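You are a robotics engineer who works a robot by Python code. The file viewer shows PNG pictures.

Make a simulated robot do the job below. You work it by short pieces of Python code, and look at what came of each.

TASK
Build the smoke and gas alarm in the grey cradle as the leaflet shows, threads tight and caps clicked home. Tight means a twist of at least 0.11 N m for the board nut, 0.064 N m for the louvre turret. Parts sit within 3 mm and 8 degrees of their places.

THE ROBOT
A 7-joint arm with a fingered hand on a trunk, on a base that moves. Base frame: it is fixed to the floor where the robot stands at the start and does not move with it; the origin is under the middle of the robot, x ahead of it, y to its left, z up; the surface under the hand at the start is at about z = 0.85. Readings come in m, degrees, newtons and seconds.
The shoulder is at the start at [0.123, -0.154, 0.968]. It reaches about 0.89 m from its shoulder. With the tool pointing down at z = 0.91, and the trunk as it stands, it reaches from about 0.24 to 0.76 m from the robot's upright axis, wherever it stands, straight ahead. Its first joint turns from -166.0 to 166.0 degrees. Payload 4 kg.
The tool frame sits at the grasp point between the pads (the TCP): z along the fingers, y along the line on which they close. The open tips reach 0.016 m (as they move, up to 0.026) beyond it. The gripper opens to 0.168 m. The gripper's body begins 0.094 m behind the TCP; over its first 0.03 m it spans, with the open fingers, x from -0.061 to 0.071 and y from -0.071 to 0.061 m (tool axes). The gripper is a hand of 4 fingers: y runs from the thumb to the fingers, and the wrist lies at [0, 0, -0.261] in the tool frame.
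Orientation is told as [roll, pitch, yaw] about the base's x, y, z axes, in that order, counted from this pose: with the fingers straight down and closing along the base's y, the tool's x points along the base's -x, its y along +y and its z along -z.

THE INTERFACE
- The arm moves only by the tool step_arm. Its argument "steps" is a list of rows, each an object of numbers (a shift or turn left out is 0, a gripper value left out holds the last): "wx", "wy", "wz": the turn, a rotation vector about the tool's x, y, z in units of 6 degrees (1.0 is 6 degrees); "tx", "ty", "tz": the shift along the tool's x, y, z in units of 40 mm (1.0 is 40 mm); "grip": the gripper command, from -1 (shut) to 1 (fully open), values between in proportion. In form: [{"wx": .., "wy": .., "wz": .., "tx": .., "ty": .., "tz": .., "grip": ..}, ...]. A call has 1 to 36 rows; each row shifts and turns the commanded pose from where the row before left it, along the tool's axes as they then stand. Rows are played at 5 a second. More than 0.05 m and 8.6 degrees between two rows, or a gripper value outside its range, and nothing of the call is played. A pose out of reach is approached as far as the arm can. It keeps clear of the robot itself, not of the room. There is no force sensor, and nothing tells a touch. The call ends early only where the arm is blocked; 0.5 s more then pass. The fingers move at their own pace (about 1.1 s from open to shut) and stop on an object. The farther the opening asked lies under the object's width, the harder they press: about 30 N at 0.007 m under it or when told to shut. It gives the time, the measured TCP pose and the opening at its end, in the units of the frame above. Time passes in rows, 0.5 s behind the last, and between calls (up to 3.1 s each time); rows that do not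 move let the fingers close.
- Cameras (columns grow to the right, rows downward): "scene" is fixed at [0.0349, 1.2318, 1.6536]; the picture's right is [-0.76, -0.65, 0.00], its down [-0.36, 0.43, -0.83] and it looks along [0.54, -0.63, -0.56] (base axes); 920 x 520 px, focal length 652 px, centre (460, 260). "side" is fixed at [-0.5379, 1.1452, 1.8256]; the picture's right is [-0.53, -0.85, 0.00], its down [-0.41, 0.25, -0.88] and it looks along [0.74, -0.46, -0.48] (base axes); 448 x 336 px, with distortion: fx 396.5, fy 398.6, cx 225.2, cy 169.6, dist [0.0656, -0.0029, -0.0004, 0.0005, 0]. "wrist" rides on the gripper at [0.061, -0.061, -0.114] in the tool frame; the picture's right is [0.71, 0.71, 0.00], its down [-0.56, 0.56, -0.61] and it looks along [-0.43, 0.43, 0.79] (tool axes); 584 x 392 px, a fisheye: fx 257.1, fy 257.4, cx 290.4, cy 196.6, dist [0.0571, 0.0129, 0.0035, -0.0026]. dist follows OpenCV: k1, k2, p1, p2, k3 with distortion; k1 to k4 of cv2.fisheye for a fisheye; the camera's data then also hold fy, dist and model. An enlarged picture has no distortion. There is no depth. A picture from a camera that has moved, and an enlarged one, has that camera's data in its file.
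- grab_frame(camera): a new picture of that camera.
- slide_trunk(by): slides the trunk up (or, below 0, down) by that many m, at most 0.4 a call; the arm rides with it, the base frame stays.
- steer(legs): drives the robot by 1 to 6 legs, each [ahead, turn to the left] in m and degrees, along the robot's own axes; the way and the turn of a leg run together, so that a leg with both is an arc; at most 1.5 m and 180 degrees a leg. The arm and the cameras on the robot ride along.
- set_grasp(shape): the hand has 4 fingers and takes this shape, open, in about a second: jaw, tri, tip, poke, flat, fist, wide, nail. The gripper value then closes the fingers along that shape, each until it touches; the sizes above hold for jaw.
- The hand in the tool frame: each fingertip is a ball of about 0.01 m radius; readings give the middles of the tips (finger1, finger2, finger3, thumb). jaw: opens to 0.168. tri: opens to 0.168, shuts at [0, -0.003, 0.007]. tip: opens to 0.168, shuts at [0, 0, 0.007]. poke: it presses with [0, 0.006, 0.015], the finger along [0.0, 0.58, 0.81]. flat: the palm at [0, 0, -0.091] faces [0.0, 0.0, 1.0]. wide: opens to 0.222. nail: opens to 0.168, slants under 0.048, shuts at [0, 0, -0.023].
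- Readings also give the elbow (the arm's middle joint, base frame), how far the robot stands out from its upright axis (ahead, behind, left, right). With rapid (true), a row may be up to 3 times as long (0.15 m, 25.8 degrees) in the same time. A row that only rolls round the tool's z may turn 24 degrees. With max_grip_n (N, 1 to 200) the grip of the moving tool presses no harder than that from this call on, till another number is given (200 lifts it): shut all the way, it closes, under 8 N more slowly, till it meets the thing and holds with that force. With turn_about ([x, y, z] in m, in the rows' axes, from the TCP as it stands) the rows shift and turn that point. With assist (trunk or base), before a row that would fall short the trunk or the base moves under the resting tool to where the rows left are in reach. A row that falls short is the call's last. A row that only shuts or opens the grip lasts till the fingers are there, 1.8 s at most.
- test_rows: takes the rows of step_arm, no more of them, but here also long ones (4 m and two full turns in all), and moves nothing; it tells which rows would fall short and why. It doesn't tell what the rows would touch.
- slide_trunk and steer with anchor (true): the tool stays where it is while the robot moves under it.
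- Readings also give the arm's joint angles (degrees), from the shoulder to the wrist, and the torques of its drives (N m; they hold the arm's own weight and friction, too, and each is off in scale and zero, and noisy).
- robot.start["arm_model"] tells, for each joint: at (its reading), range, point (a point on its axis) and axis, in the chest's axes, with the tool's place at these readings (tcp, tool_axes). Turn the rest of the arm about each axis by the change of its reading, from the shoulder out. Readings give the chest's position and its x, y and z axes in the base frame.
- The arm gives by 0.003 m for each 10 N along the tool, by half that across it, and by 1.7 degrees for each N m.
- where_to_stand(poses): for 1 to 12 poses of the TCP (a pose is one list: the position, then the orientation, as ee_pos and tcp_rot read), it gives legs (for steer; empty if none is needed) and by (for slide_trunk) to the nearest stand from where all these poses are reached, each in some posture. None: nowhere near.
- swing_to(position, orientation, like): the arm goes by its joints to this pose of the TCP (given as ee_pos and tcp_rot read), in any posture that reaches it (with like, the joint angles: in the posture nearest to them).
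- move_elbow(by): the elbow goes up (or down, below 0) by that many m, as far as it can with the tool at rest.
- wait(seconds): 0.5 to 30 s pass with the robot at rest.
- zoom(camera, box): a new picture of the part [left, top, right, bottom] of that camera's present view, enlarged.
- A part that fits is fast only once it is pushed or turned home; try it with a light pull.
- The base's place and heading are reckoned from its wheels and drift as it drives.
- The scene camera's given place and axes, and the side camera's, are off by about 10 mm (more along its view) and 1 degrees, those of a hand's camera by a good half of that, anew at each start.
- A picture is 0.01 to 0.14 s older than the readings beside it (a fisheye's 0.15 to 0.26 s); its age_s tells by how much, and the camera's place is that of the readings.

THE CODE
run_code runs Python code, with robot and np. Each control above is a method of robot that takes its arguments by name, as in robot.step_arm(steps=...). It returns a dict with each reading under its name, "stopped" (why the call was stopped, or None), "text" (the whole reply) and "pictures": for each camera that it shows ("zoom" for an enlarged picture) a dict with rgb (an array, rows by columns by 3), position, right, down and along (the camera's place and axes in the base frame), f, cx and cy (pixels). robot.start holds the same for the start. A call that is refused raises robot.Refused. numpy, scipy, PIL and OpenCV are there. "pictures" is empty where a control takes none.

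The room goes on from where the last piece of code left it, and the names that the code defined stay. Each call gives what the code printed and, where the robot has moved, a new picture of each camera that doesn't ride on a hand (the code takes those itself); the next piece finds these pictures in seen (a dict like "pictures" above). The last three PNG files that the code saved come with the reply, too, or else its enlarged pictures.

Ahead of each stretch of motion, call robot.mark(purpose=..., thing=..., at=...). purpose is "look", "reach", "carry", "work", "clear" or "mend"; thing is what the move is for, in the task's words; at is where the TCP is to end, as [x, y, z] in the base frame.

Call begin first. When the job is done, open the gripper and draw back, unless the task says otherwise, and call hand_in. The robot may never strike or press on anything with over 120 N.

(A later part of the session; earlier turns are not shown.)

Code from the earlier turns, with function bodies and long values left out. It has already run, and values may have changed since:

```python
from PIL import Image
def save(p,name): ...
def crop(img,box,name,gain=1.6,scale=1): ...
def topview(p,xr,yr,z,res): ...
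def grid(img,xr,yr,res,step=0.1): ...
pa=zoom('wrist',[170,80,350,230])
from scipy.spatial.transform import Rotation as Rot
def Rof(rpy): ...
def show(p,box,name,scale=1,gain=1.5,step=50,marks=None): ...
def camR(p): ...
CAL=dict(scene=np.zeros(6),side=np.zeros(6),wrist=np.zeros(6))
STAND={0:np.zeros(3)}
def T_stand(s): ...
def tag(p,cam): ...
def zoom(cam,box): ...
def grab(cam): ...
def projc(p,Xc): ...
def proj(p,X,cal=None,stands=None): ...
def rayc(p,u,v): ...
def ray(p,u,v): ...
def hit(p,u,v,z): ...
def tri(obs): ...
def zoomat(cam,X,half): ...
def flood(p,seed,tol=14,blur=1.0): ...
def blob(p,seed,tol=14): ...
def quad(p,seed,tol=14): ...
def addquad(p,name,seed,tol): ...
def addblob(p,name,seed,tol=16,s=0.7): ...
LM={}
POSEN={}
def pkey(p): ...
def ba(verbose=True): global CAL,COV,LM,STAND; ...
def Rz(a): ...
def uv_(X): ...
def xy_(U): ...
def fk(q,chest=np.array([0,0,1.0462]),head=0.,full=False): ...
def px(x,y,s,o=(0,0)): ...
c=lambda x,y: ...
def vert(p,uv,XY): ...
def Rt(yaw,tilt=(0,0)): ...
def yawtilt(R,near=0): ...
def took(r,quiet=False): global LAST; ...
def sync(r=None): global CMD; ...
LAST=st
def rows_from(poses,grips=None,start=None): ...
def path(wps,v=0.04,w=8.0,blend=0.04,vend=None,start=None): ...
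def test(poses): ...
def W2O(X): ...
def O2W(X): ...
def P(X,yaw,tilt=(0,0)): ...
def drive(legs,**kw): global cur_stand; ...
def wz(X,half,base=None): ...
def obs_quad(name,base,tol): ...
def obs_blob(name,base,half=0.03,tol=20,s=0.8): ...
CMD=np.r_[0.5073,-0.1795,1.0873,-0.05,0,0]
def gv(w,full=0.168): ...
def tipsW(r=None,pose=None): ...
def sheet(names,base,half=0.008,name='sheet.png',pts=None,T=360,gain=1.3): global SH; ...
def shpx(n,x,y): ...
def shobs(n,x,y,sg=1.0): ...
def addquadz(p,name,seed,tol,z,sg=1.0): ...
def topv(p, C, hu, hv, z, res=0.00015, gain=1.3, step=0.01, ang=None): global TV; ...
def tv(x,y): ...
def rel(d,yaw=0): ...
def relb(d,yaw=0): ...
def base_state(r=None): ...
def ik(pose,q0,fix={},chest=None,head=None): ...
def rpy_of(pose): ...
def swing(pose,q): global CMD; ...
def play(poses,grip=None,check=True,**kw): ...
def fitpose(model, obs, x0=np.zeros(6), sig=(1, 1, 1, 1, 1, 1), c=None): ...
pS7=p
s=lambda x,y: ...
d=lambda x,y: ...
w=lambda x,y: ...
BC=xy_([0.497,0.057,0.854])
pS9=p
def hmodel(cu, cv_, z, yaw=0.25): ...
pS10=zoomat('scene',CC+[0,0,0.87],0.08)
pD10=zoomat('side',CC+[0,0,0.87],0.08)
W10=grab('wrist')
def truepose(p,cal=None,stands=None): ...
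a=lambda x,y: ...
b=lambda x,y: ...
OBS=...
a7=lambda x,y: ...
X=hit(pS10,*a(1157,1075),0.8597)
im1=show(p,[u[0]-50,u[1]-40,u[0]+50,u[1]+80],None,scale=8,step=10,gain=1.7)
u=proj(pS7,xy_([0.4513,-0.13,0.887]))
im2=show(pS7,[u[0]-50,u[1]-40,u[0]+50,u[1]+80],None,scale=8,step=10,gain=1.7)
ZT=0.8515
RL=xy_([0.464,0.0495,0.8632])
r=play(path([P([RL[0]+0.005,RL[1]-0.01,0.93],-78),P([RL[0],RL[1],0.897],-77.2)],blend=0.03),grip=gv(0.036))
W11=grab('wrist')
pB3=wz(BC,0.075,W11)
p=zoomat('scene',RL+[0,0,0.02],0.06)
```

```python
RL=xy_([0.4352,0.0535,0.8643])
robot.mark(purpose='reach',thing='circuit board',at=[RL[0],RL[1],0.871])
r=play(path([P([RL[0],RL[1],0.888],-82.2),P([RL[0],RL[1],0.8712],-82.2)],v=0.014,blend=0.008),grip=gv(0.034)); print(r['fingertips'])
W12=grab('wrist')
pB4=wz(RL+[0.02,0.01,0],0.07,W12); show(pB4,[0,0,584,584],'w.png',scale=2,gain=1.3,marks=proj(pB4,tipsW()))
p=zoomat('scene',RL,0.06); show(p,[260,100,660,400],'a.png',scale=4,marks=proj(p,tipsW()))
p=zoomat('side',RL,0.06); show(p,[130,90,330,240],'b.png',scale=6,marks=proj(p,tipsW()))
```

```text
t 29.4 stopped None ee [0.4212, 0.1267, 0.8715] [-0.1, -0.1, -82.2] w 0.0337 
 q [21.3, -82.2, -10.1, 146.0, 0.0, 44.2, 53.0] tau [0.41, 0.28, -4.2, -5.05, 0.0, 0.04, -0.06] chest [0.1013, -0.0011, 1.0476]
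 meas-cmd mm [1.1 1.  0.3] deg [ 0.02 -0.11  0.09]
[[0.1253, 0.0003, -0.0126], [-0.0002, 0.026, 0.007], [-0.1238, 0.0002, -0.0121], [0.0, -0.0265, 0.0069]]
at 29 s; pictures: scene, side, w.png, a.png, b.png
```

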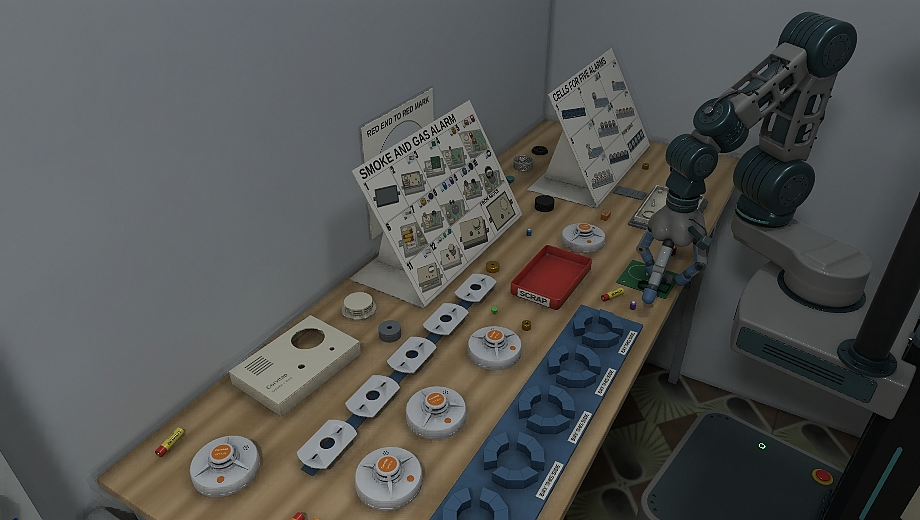

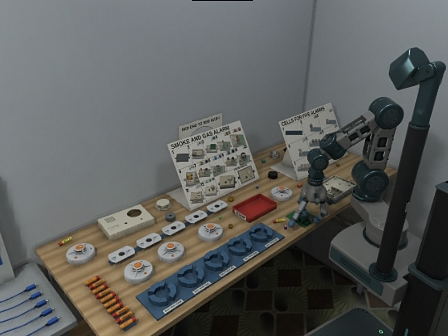

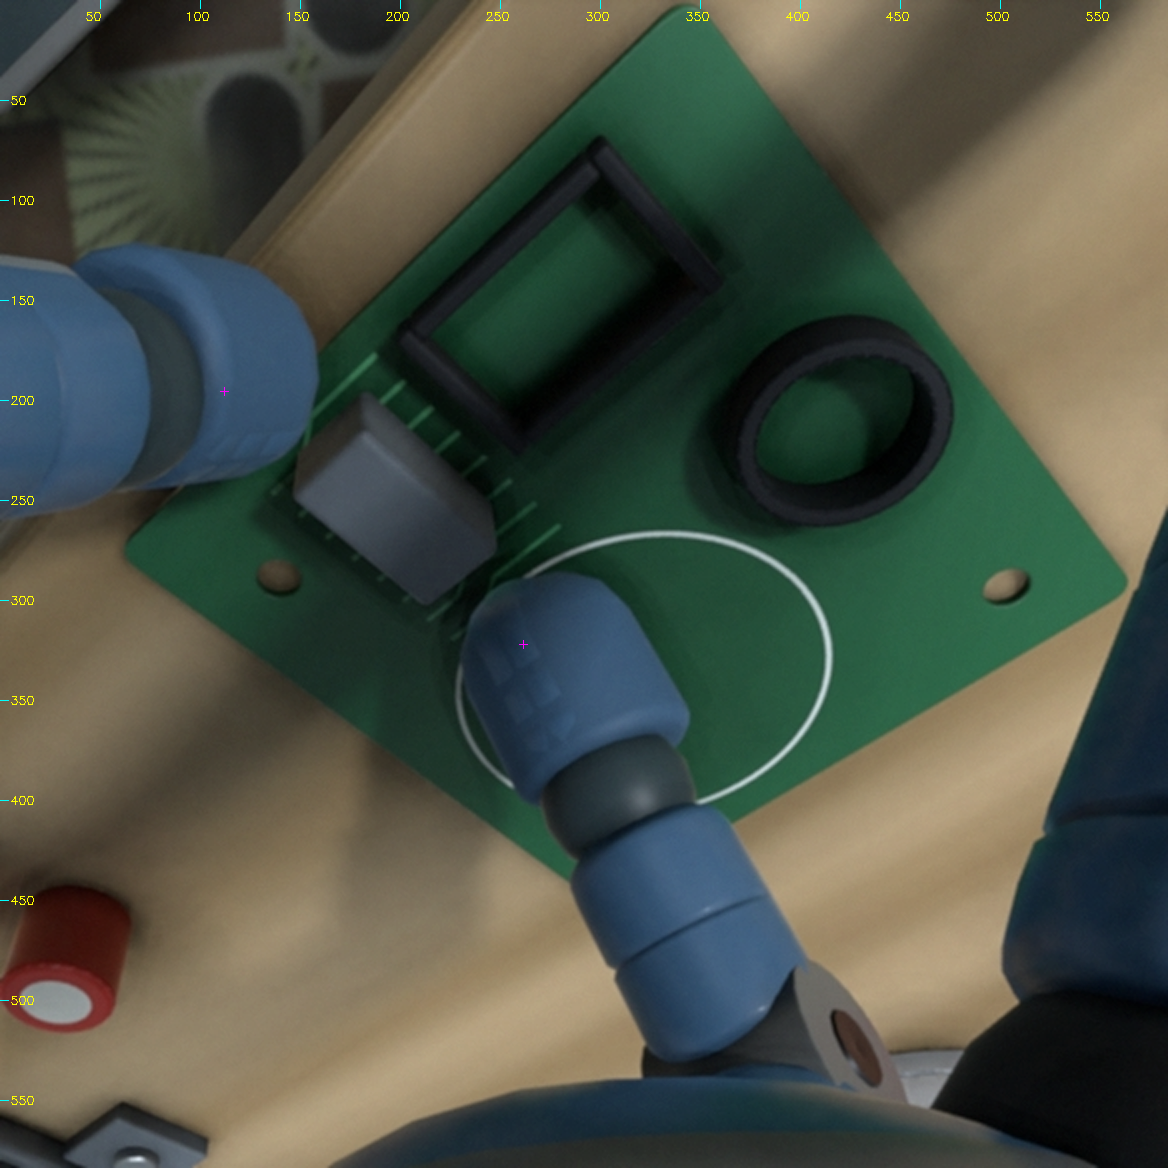

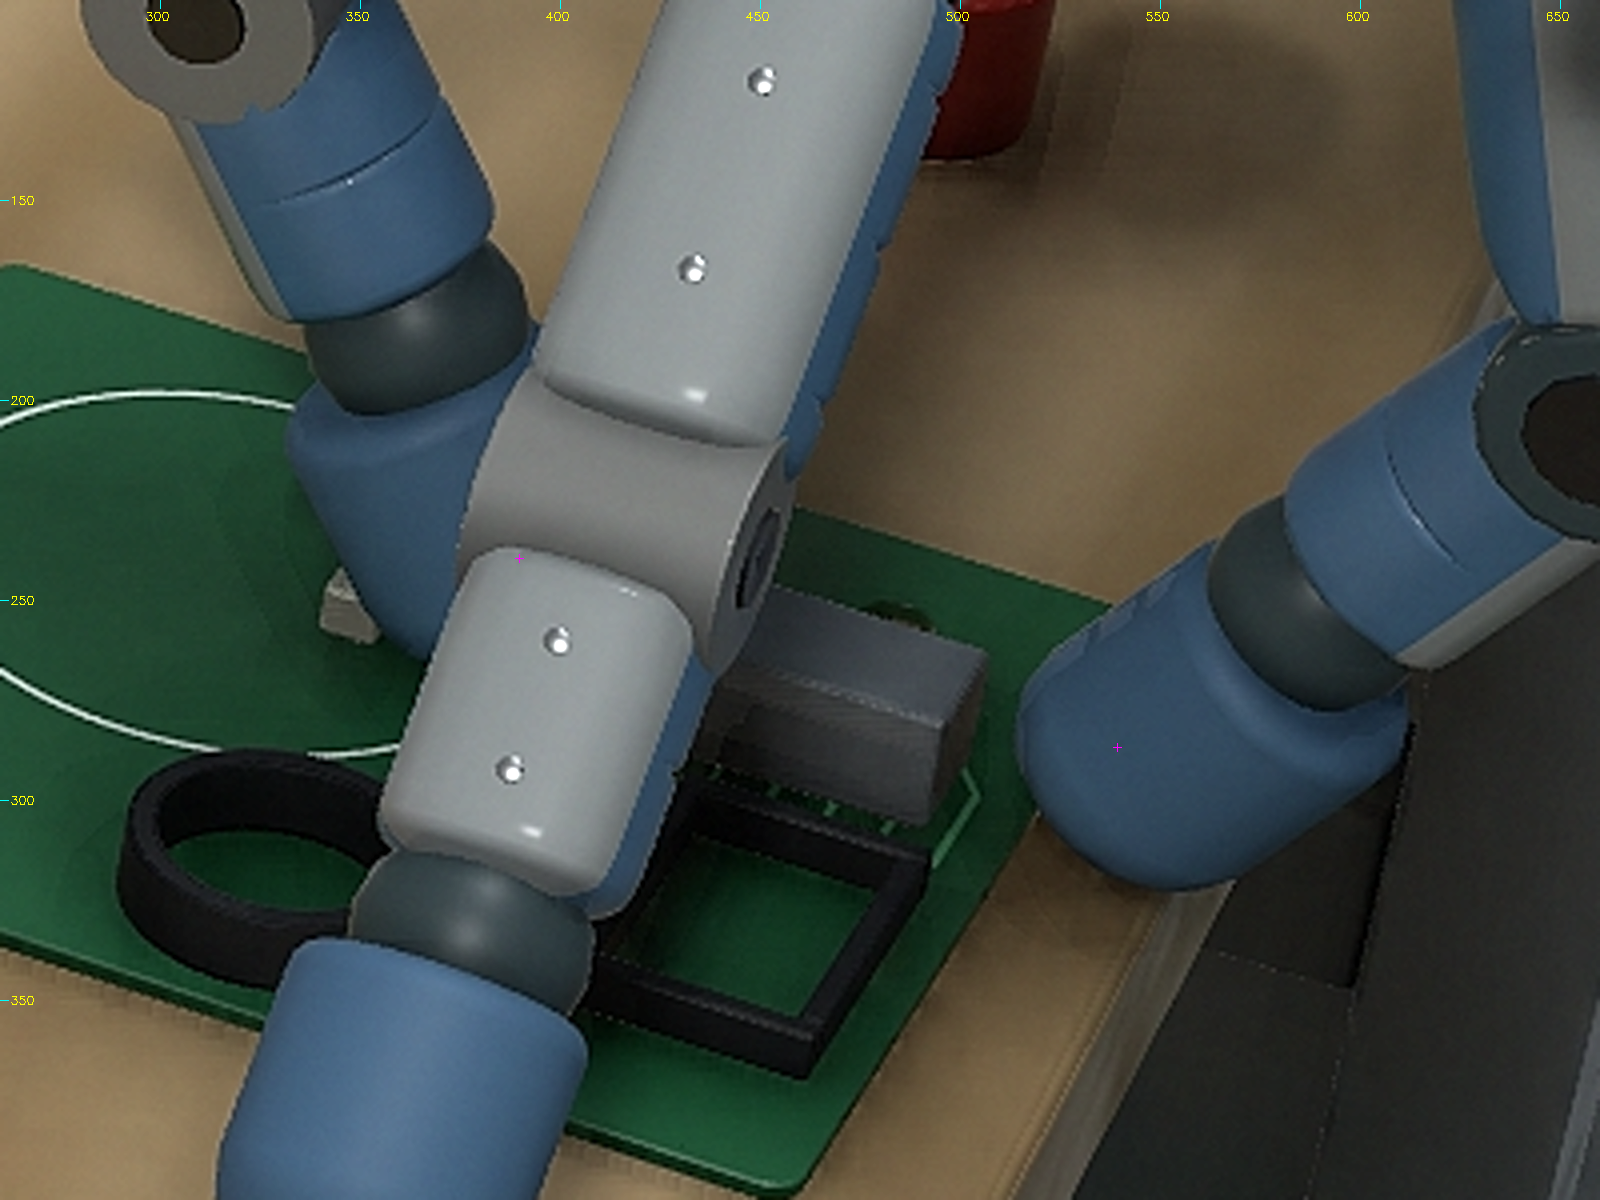

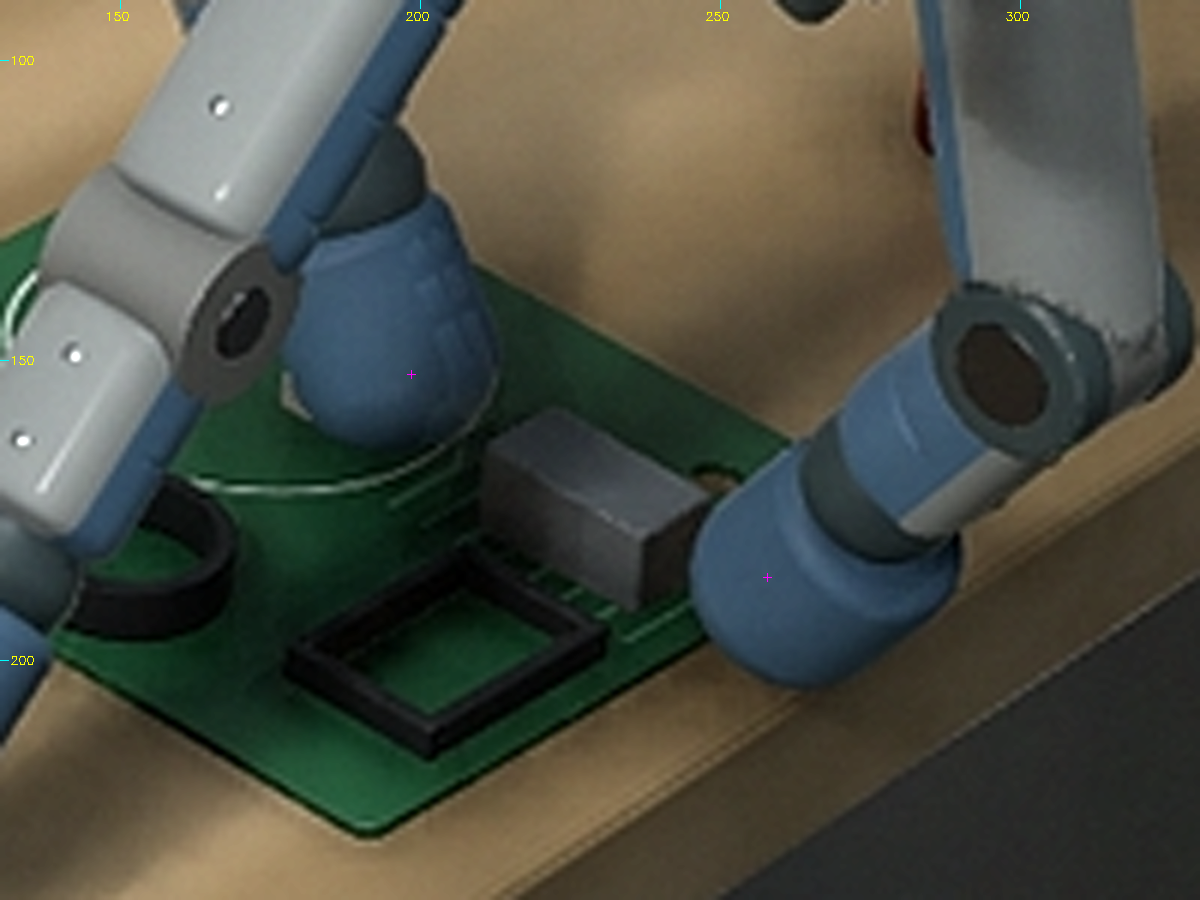

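```python
ZB=ZT+0.0018
pB5=wz(xy_([0.44,0.06,ZB]),0.04,W12); pB6=wz(xy_([0.49,0.085,ZB]),0.04,W12)
im1=topv(pB5,[0.44,0.06],0.03,0.05,ZB,res=0.00007,gain=1.6); im2=topv(pB6,[0.49,0.07],0.035,0.05,ZB,res=0.00007,gain=1.6)
Image.fromarray(im1).save('a.png'); Image.fromarray(im2).save('b.png')
Q=CMD.copy(); Q[2]-=0.0005
up=lambda dz: Q+np.r_[0,0,dz,0,0,0]
robot.mark(purpose='carry',thing='circuit board',at=[RL[0],RL[1],0.9])
r=play([Q,up(-0.0001),up(0),up(0.0001),up(0.003),up(0.010),up(0.02)],grip=[gv(0.026),gv(0.014)]+[gv(0.014)]*5,max_grip_n=14); print(r['fingertips'])
W13=grab('wrist'); show(W13,[0,0,584,392],'w.png',scale=2,gain=1.1)
```

```text
t 31.7 stopped None ee [0.4194, 0.1247, 0.8908] [0.0, 0.0, -82.2] w 0.017 
 q [21.8, -82.7, -13.4, 144.2, 0.0, 49.2, 53.0] tau [-0.14, 0.32, -3.88, -5.35, -0.11, -0.07, -0.04] chest [0.1011, -0.0014, 1.0476]
 meas-cmd mm [-0.7 -1.   0.1] deg [0.02 0.   0.  ]
[[0.1201, -0.0006, -0.0094], [-0.0005, 0.0124, 0.0051], [-0.1165, -0.0007, -0.0064], [0.0006, -0.0159, 0.006]]
at 32 s; pictures: scene, side, a.png, b.png, w.png
```

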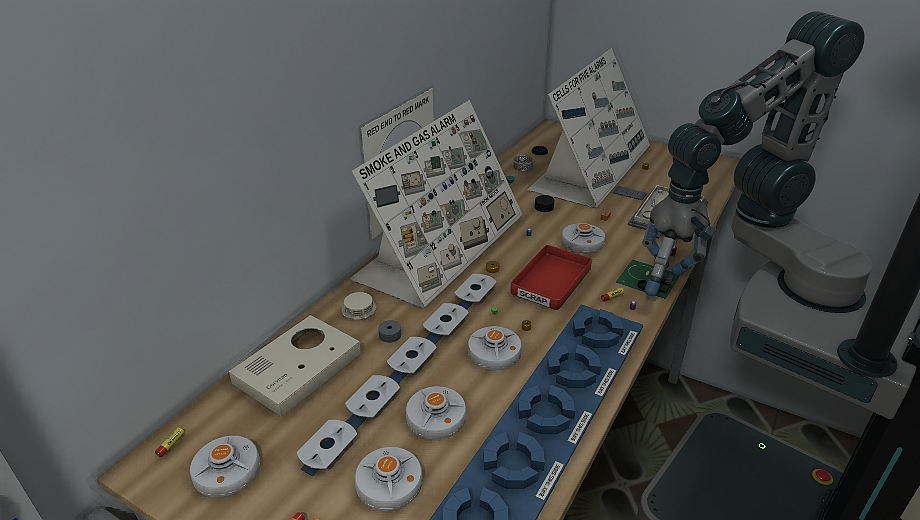

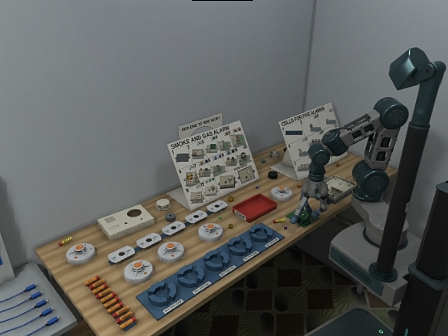

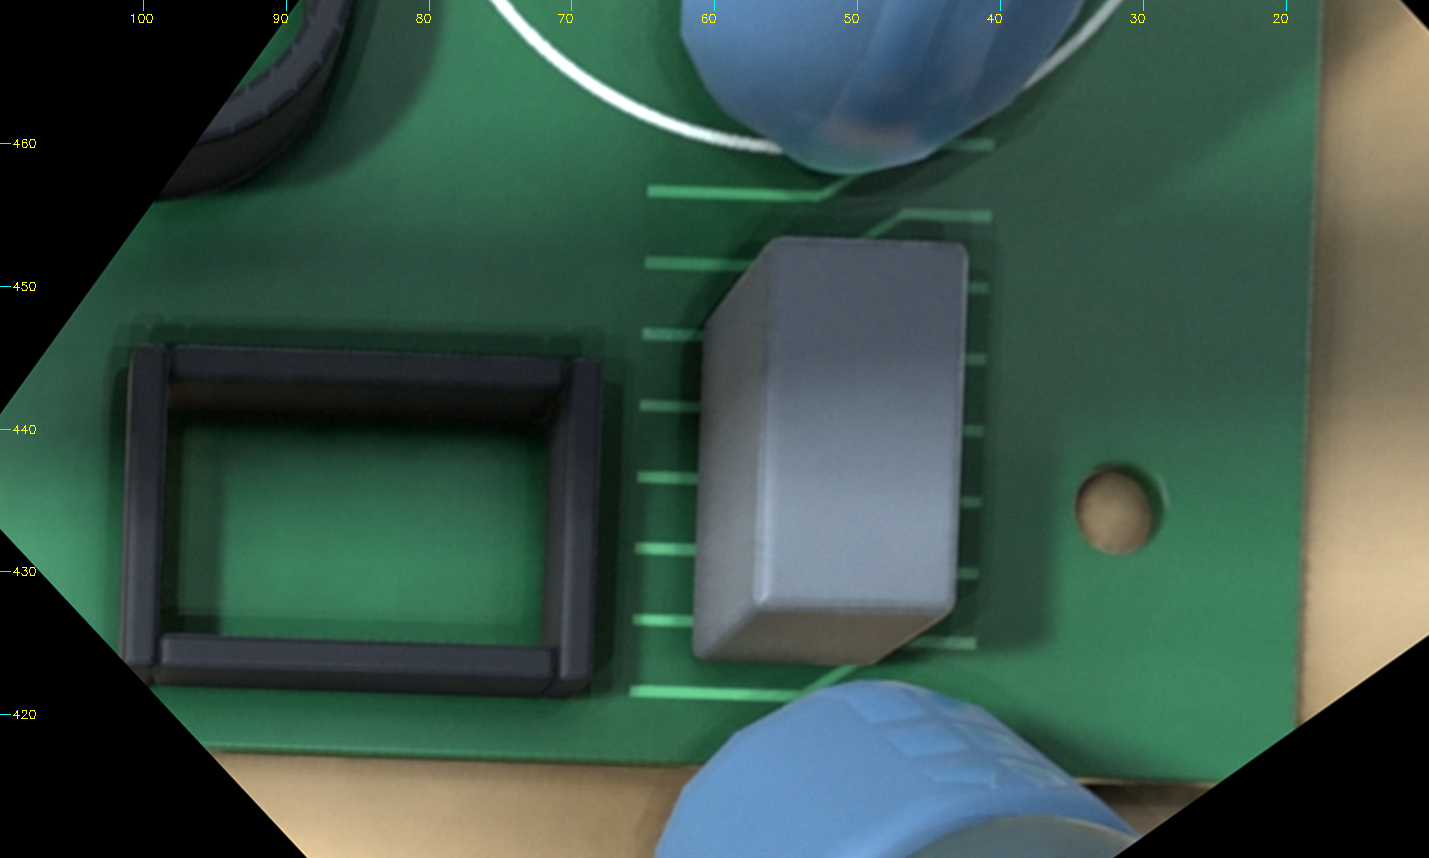

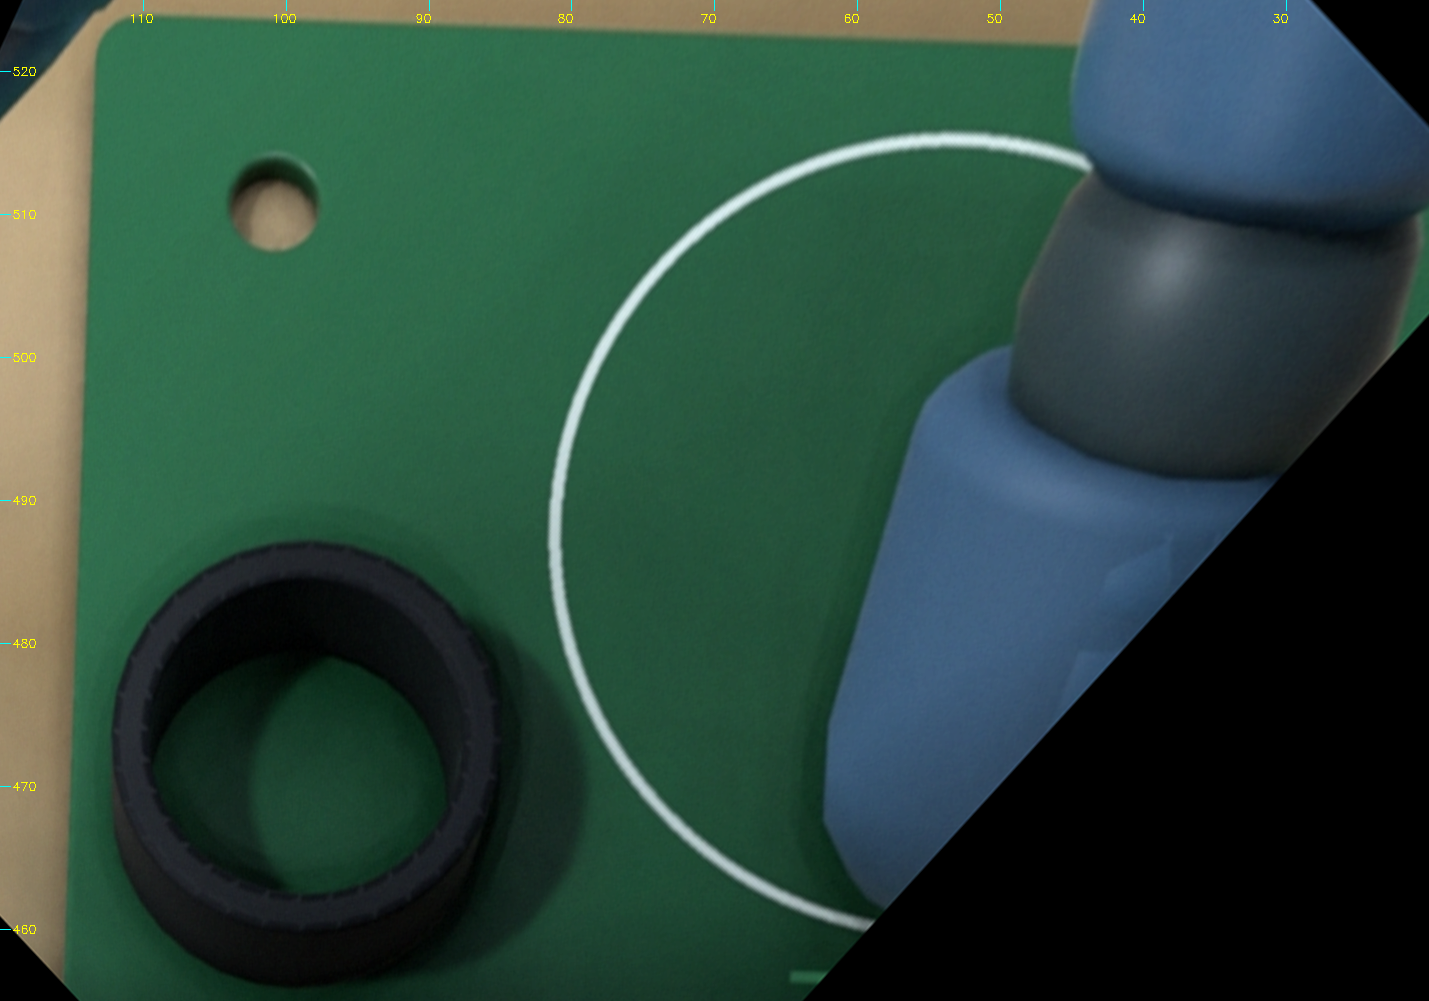

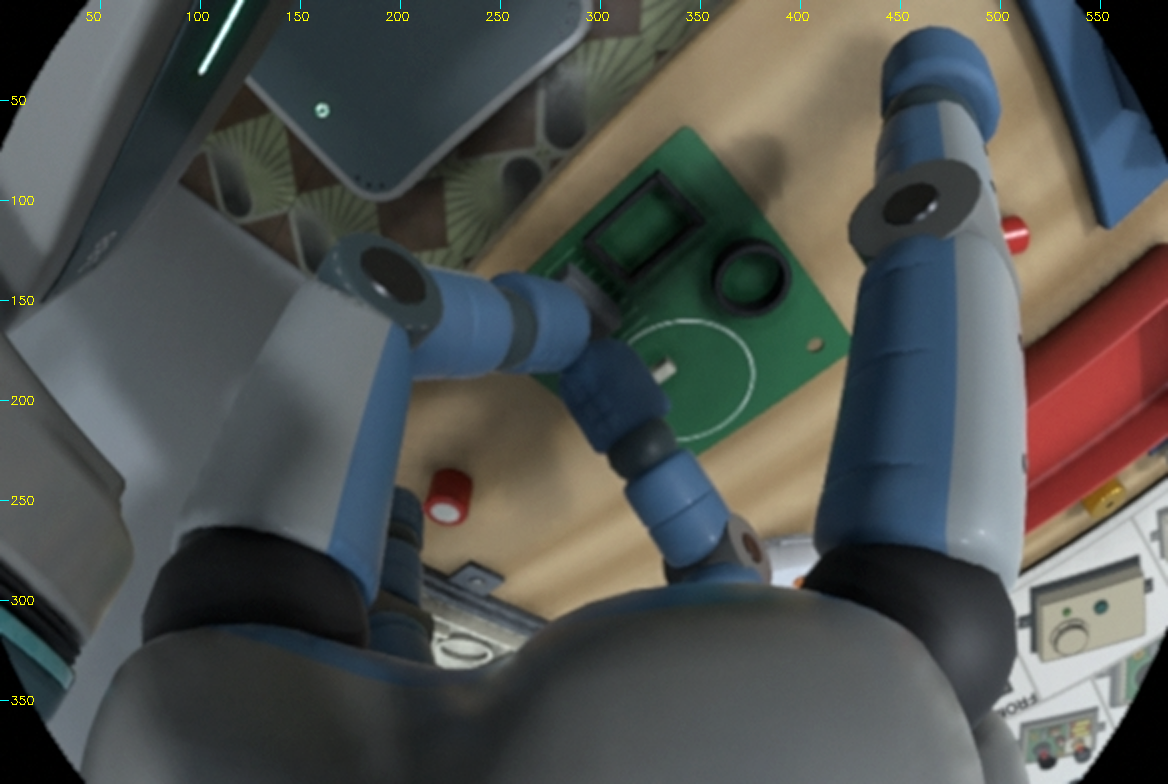

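```python
print(LAST['text'])
pB7=wz(xy_([0.47,0.06,ZB]),0.075,W13); Image.fromarray(topv(pB7,[0.47,0.065],0.062,0.062,ZB,res=0.00012,gain=1.5)).save('c.png')
p=zoomat('scene',RL,0.06); show(p,[260,50,660,400],'a.png',scale=4,marks=proj(p,tipsW()))
p=zoomat('side',RL,0.06); show(p,[130,70,330,240],'b.png',scale=6,marks=proj(p,tipsW()))
```

```text
time_s: 31.7
ee_pos: [0.4194, 0.1247, 0.8908]
tcp_rot: [0.0, 0.0, -82.2]
grip_width: 0.017
shape: tip
fingertips: [[0.1201, -0.0006, -0.0094], [-0.0005, 0.0124, 0.0051], [-0.1165, -0.0007, -0.0064], [0.0006, -0.0159, 0.006]]
joint angles: [21.8, -82.7, -13.4, 144.2, 0.0, 49.2, 53.0]
joint torques: [-0.14, 0.32, -3.88, -5.35, -0.11, -0.07, -0.04]
elbow: [0.3031, -0.0851, 1.3107]
joints allow a turn about the tool's z of: [120.0, -220.0]
trunk travel left (down, up): [-0.532, 0.058]
robot x, y, heading: [0.1036, -0.0016, -0.3]
stands out: [0.386, 0.255, 0.267, 0.267]
chest position: [0.1011, -0.0014, 1.0476]
chest axes: [[1.0, -0.0014, 0.0], [0.0014, 1.0, 0.0001], [0.0, -0.0001, 1.0]]
at 32 s; pictures: c.png, a.png, b.png
```

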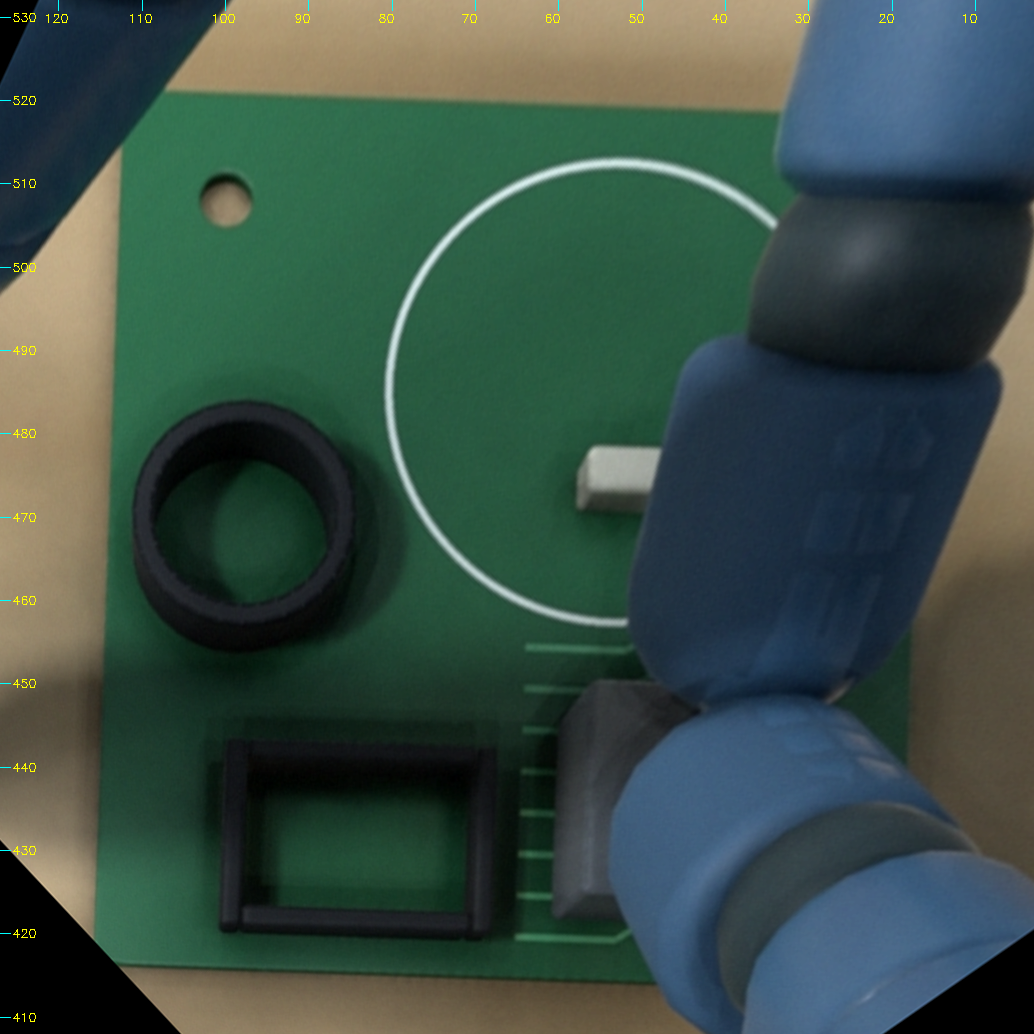

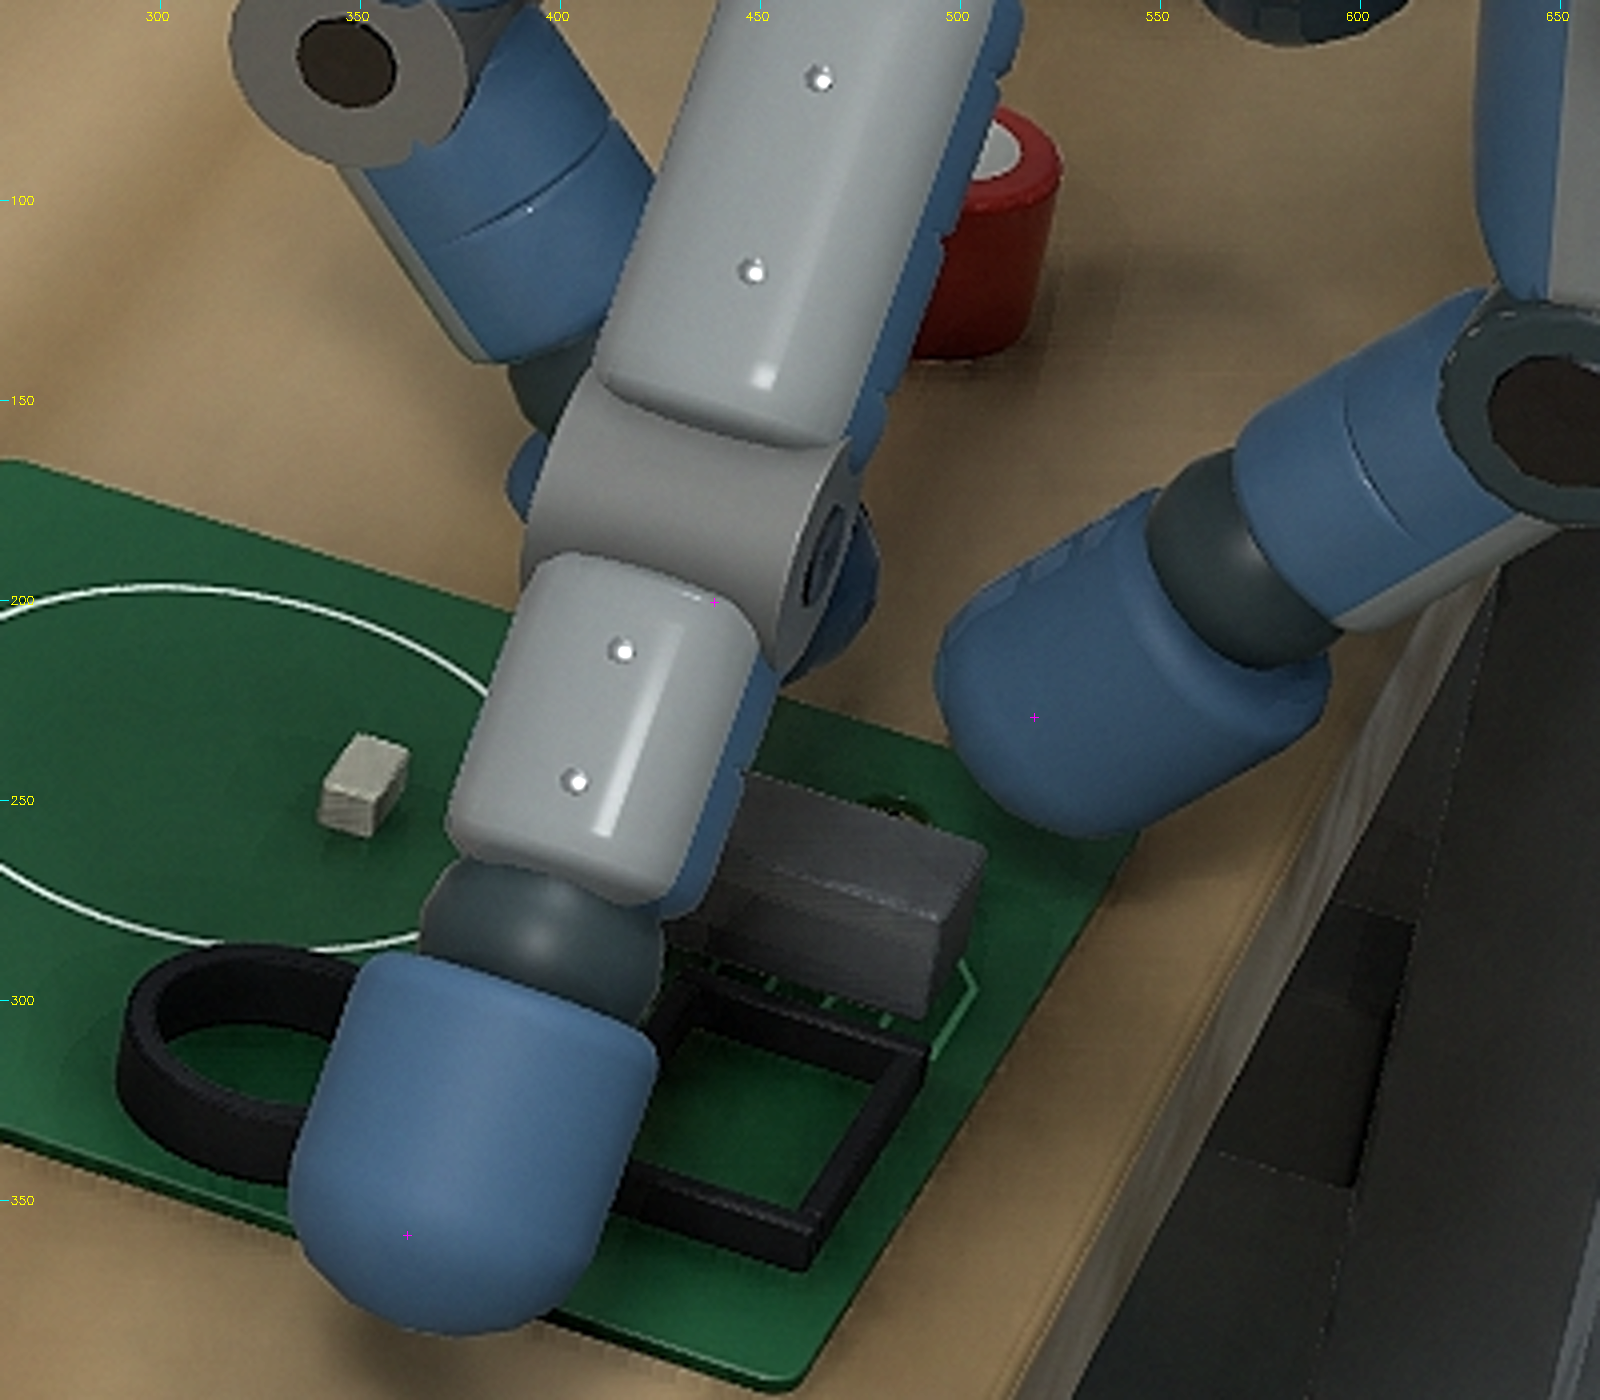

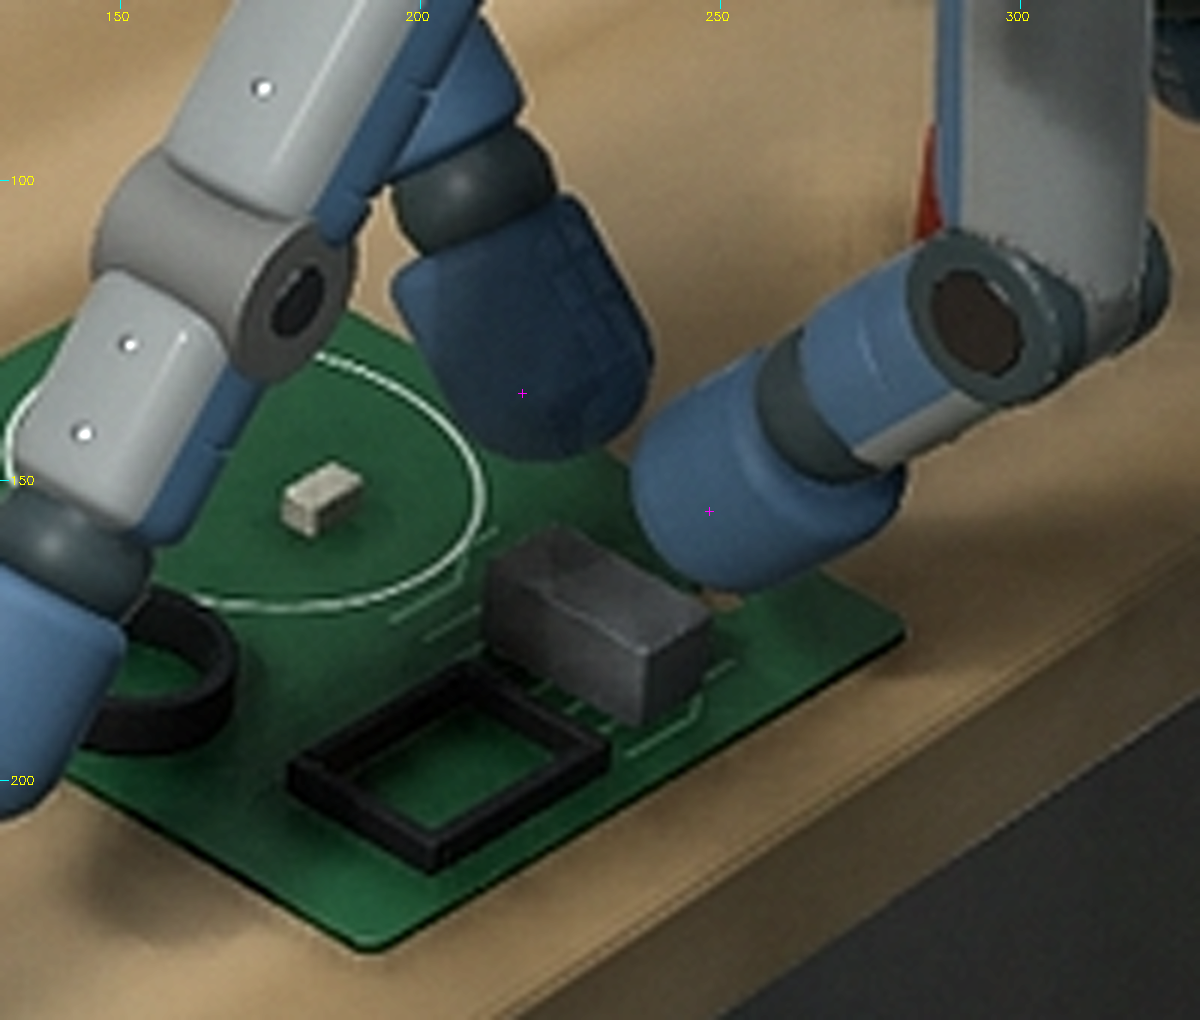

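```python
RL=xy_([0.4348,0.0540,0.8643])
robot.mark(purpose='mend',thing='circuit board',at=[RL[0],RL[1],0.869])
r=play([rel([0,0,-0.001])],grip=[gv(0.033)],quiet=True); print(r['time_s'],r['grip_width'],r['fingertips'])
r=play(path([P([RL[0],RL[1],0.8688],-82.2)],v=0.008)); print(r['fingertips'])
W14=grab('wrist'); pB8=wz(xy_([0.45,0.06,ZB]),0.07,W14)
show(pB8,[0,0,584,584],'w.png',scale=2,gain=1.3,marks=proj(pB8,tipsW()))
p=zoomat('scene',RL,0.06); show(p,[260,100,660,400],'a.png',scale=4,marks=proj(p,tipsW()))
```

```text
32.5 0.0316 [[0.1241, 0.0004, -0.0133], [0.0005, 0.0252, 0.0072], [-0.1239, -0.0003, -0.0129], [0.0, -0.0259, 0.0076]]
t 33.8 stopped None ee [0.4197, 0.1264, 0.8691] [0.1, 0.0, -82.3] w 0.0328 
 q [21.0, -82.0, -10.1, 146.4, 0.1, 43.7, 53.1] tau [-0.34, -0.51, -3.52, -3.55, -0.18, -0.03, 0.02] chest [0.1011, -0.0013, 1.0477]
 meas-cmd mm [0.  0.3 0.3] deg [-0.08  0.01 -0.1 ]
[[0.1241, 0.0004, -0.0133], [0.0005, 0.0252, 0.0072], [-0.1239, -0.0003, -0.0129], [0.0, -0.0259, 0.0076]]
at 34 s; pictures: scene, side, w.png, a.png
```

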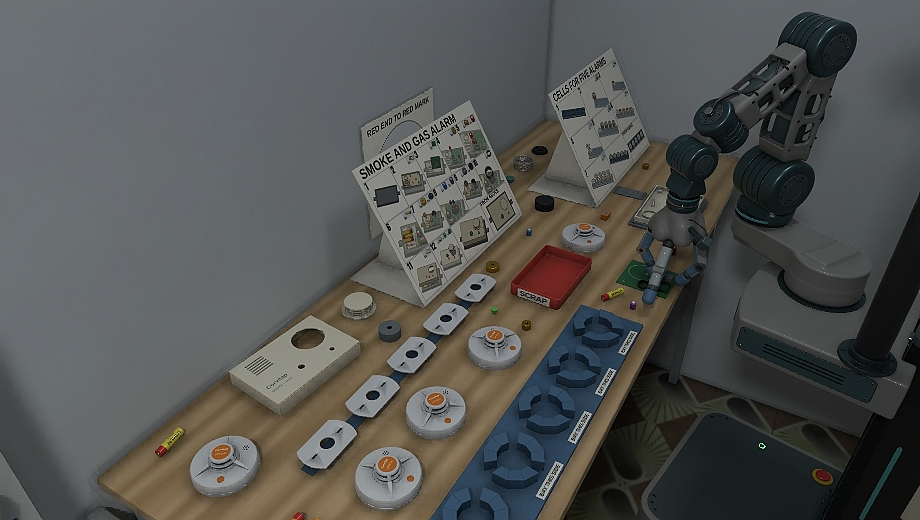

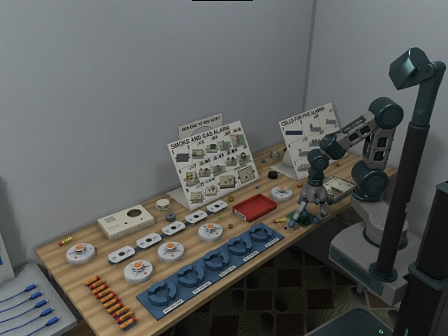

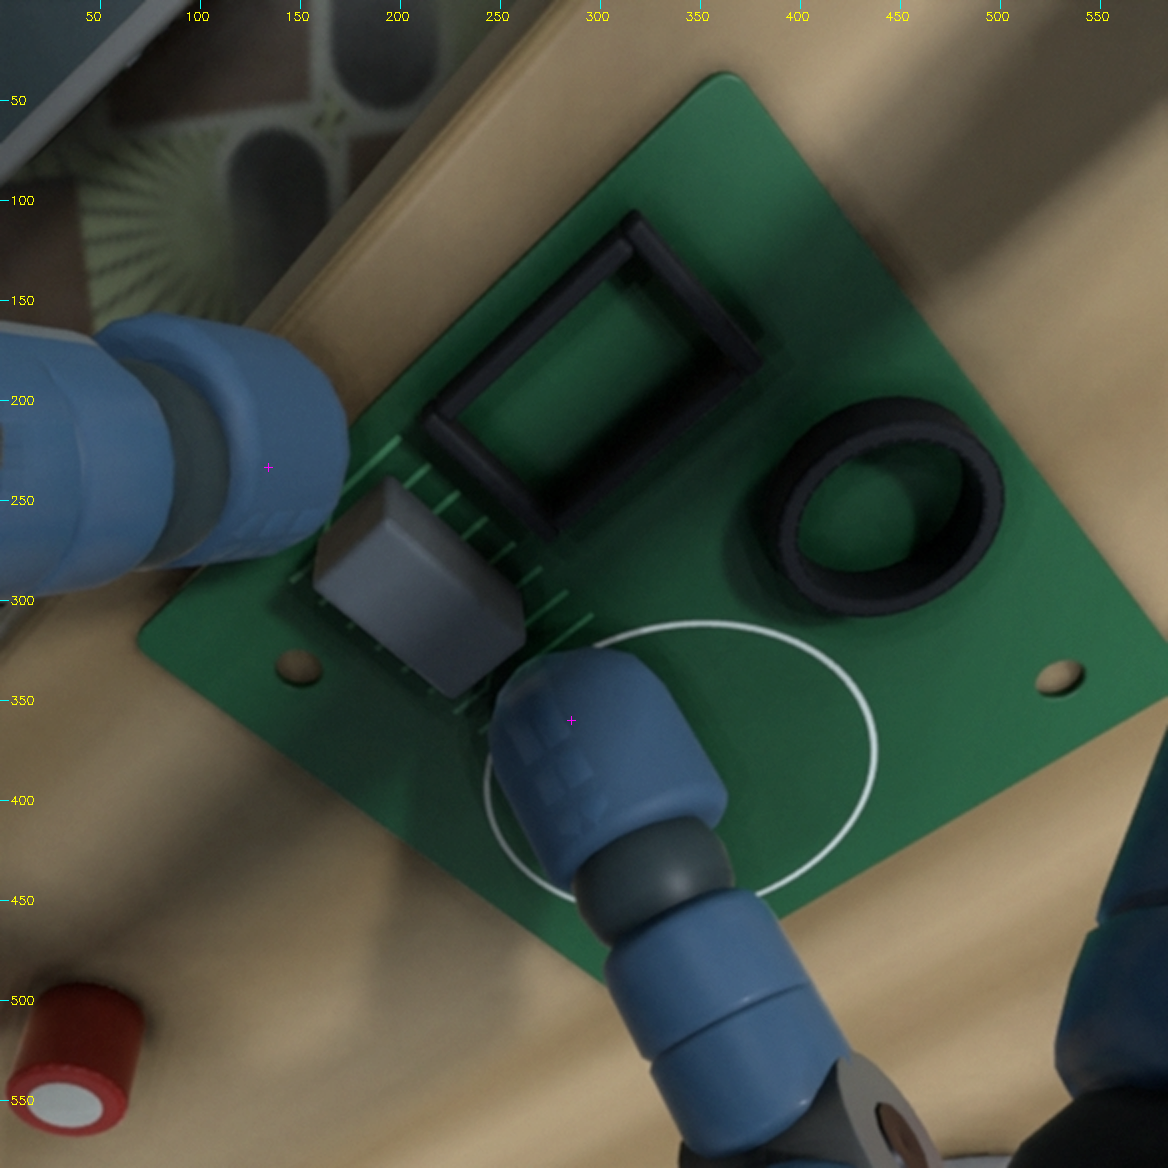

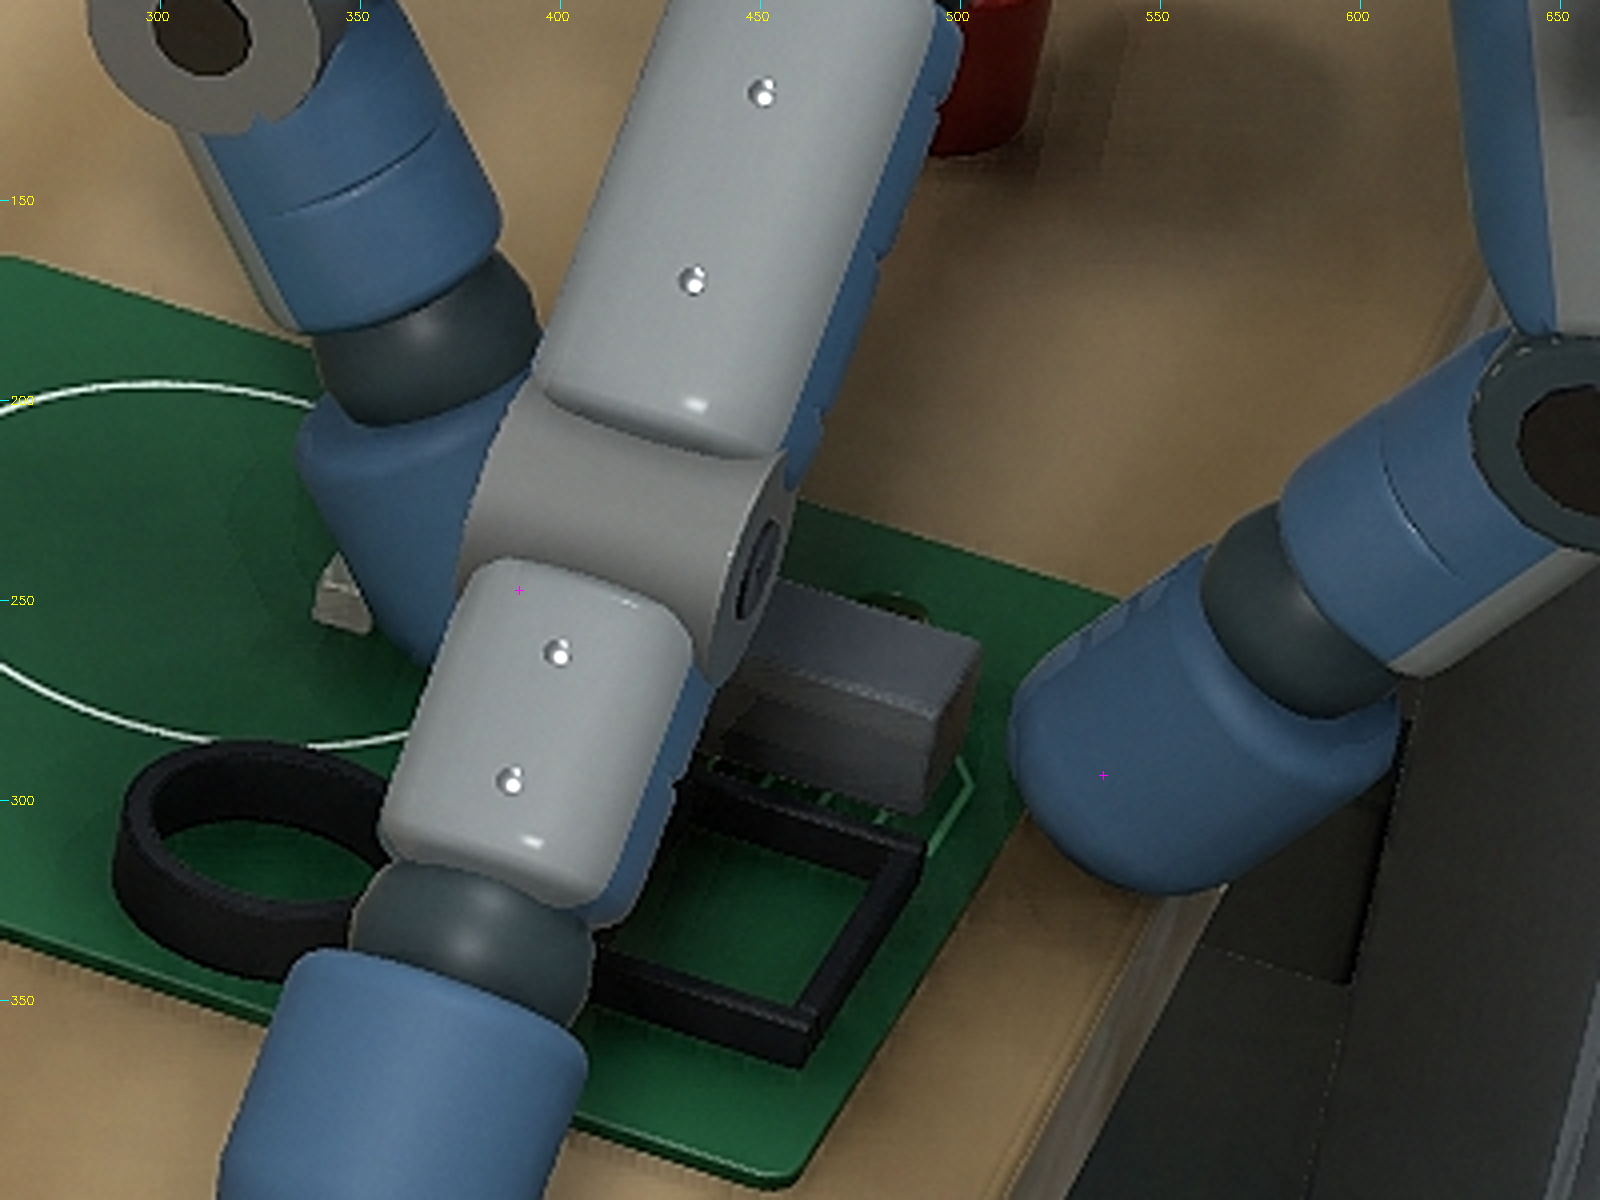

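```python
r=play([CMD.copy()],grip=[-1],max_grip_n=10); print(r['fingertips'])
W15=grab('wrist'); pB9=wz(xy_([0.45,0.06,ZB]),0.07,W15)
show(pB9,[0,0,584,584],'w.png',scale=2,gain=1.3,marks=proj(pB9,tipsW()))
p=zoomat('scene',RL,0.06); show(p,[260,100,660,400],'a.png',scale=4,marks=proj(p,tipsW()))
p=zoomat('side',RL,0.06); show(p,[80,40,380,280],'b.png',scale=4,marks=proj(p,tipsW()))
```

```text
t 34.8 stopped None ee [0.4197, 0.1266, 0.8695] [0.1, 0.0, -82.3] w 0.019 
 q [21.0, -82.1, -10.2, 146.4, 0.1, 43.7, 53.1] tau [0.43, -0.48, -3.85, -3.5, -0.19, 0.13, 0.0] chest [0.1011, -0.0013, 1.0477]
 meas-cmd mm [0.  0.5 0.7] deg [-0.08  0.01 -0.1 ]
[[0.1241, 0.0004, -0.0133], [-0.0001, 0.0168, 0.0075], [-0.1239, -0.0003, -0.0129], [-0.0001, -0.0237, 0.0075]]
at 35 s; pictures: scene, side, w.png, a.png, b.png
```

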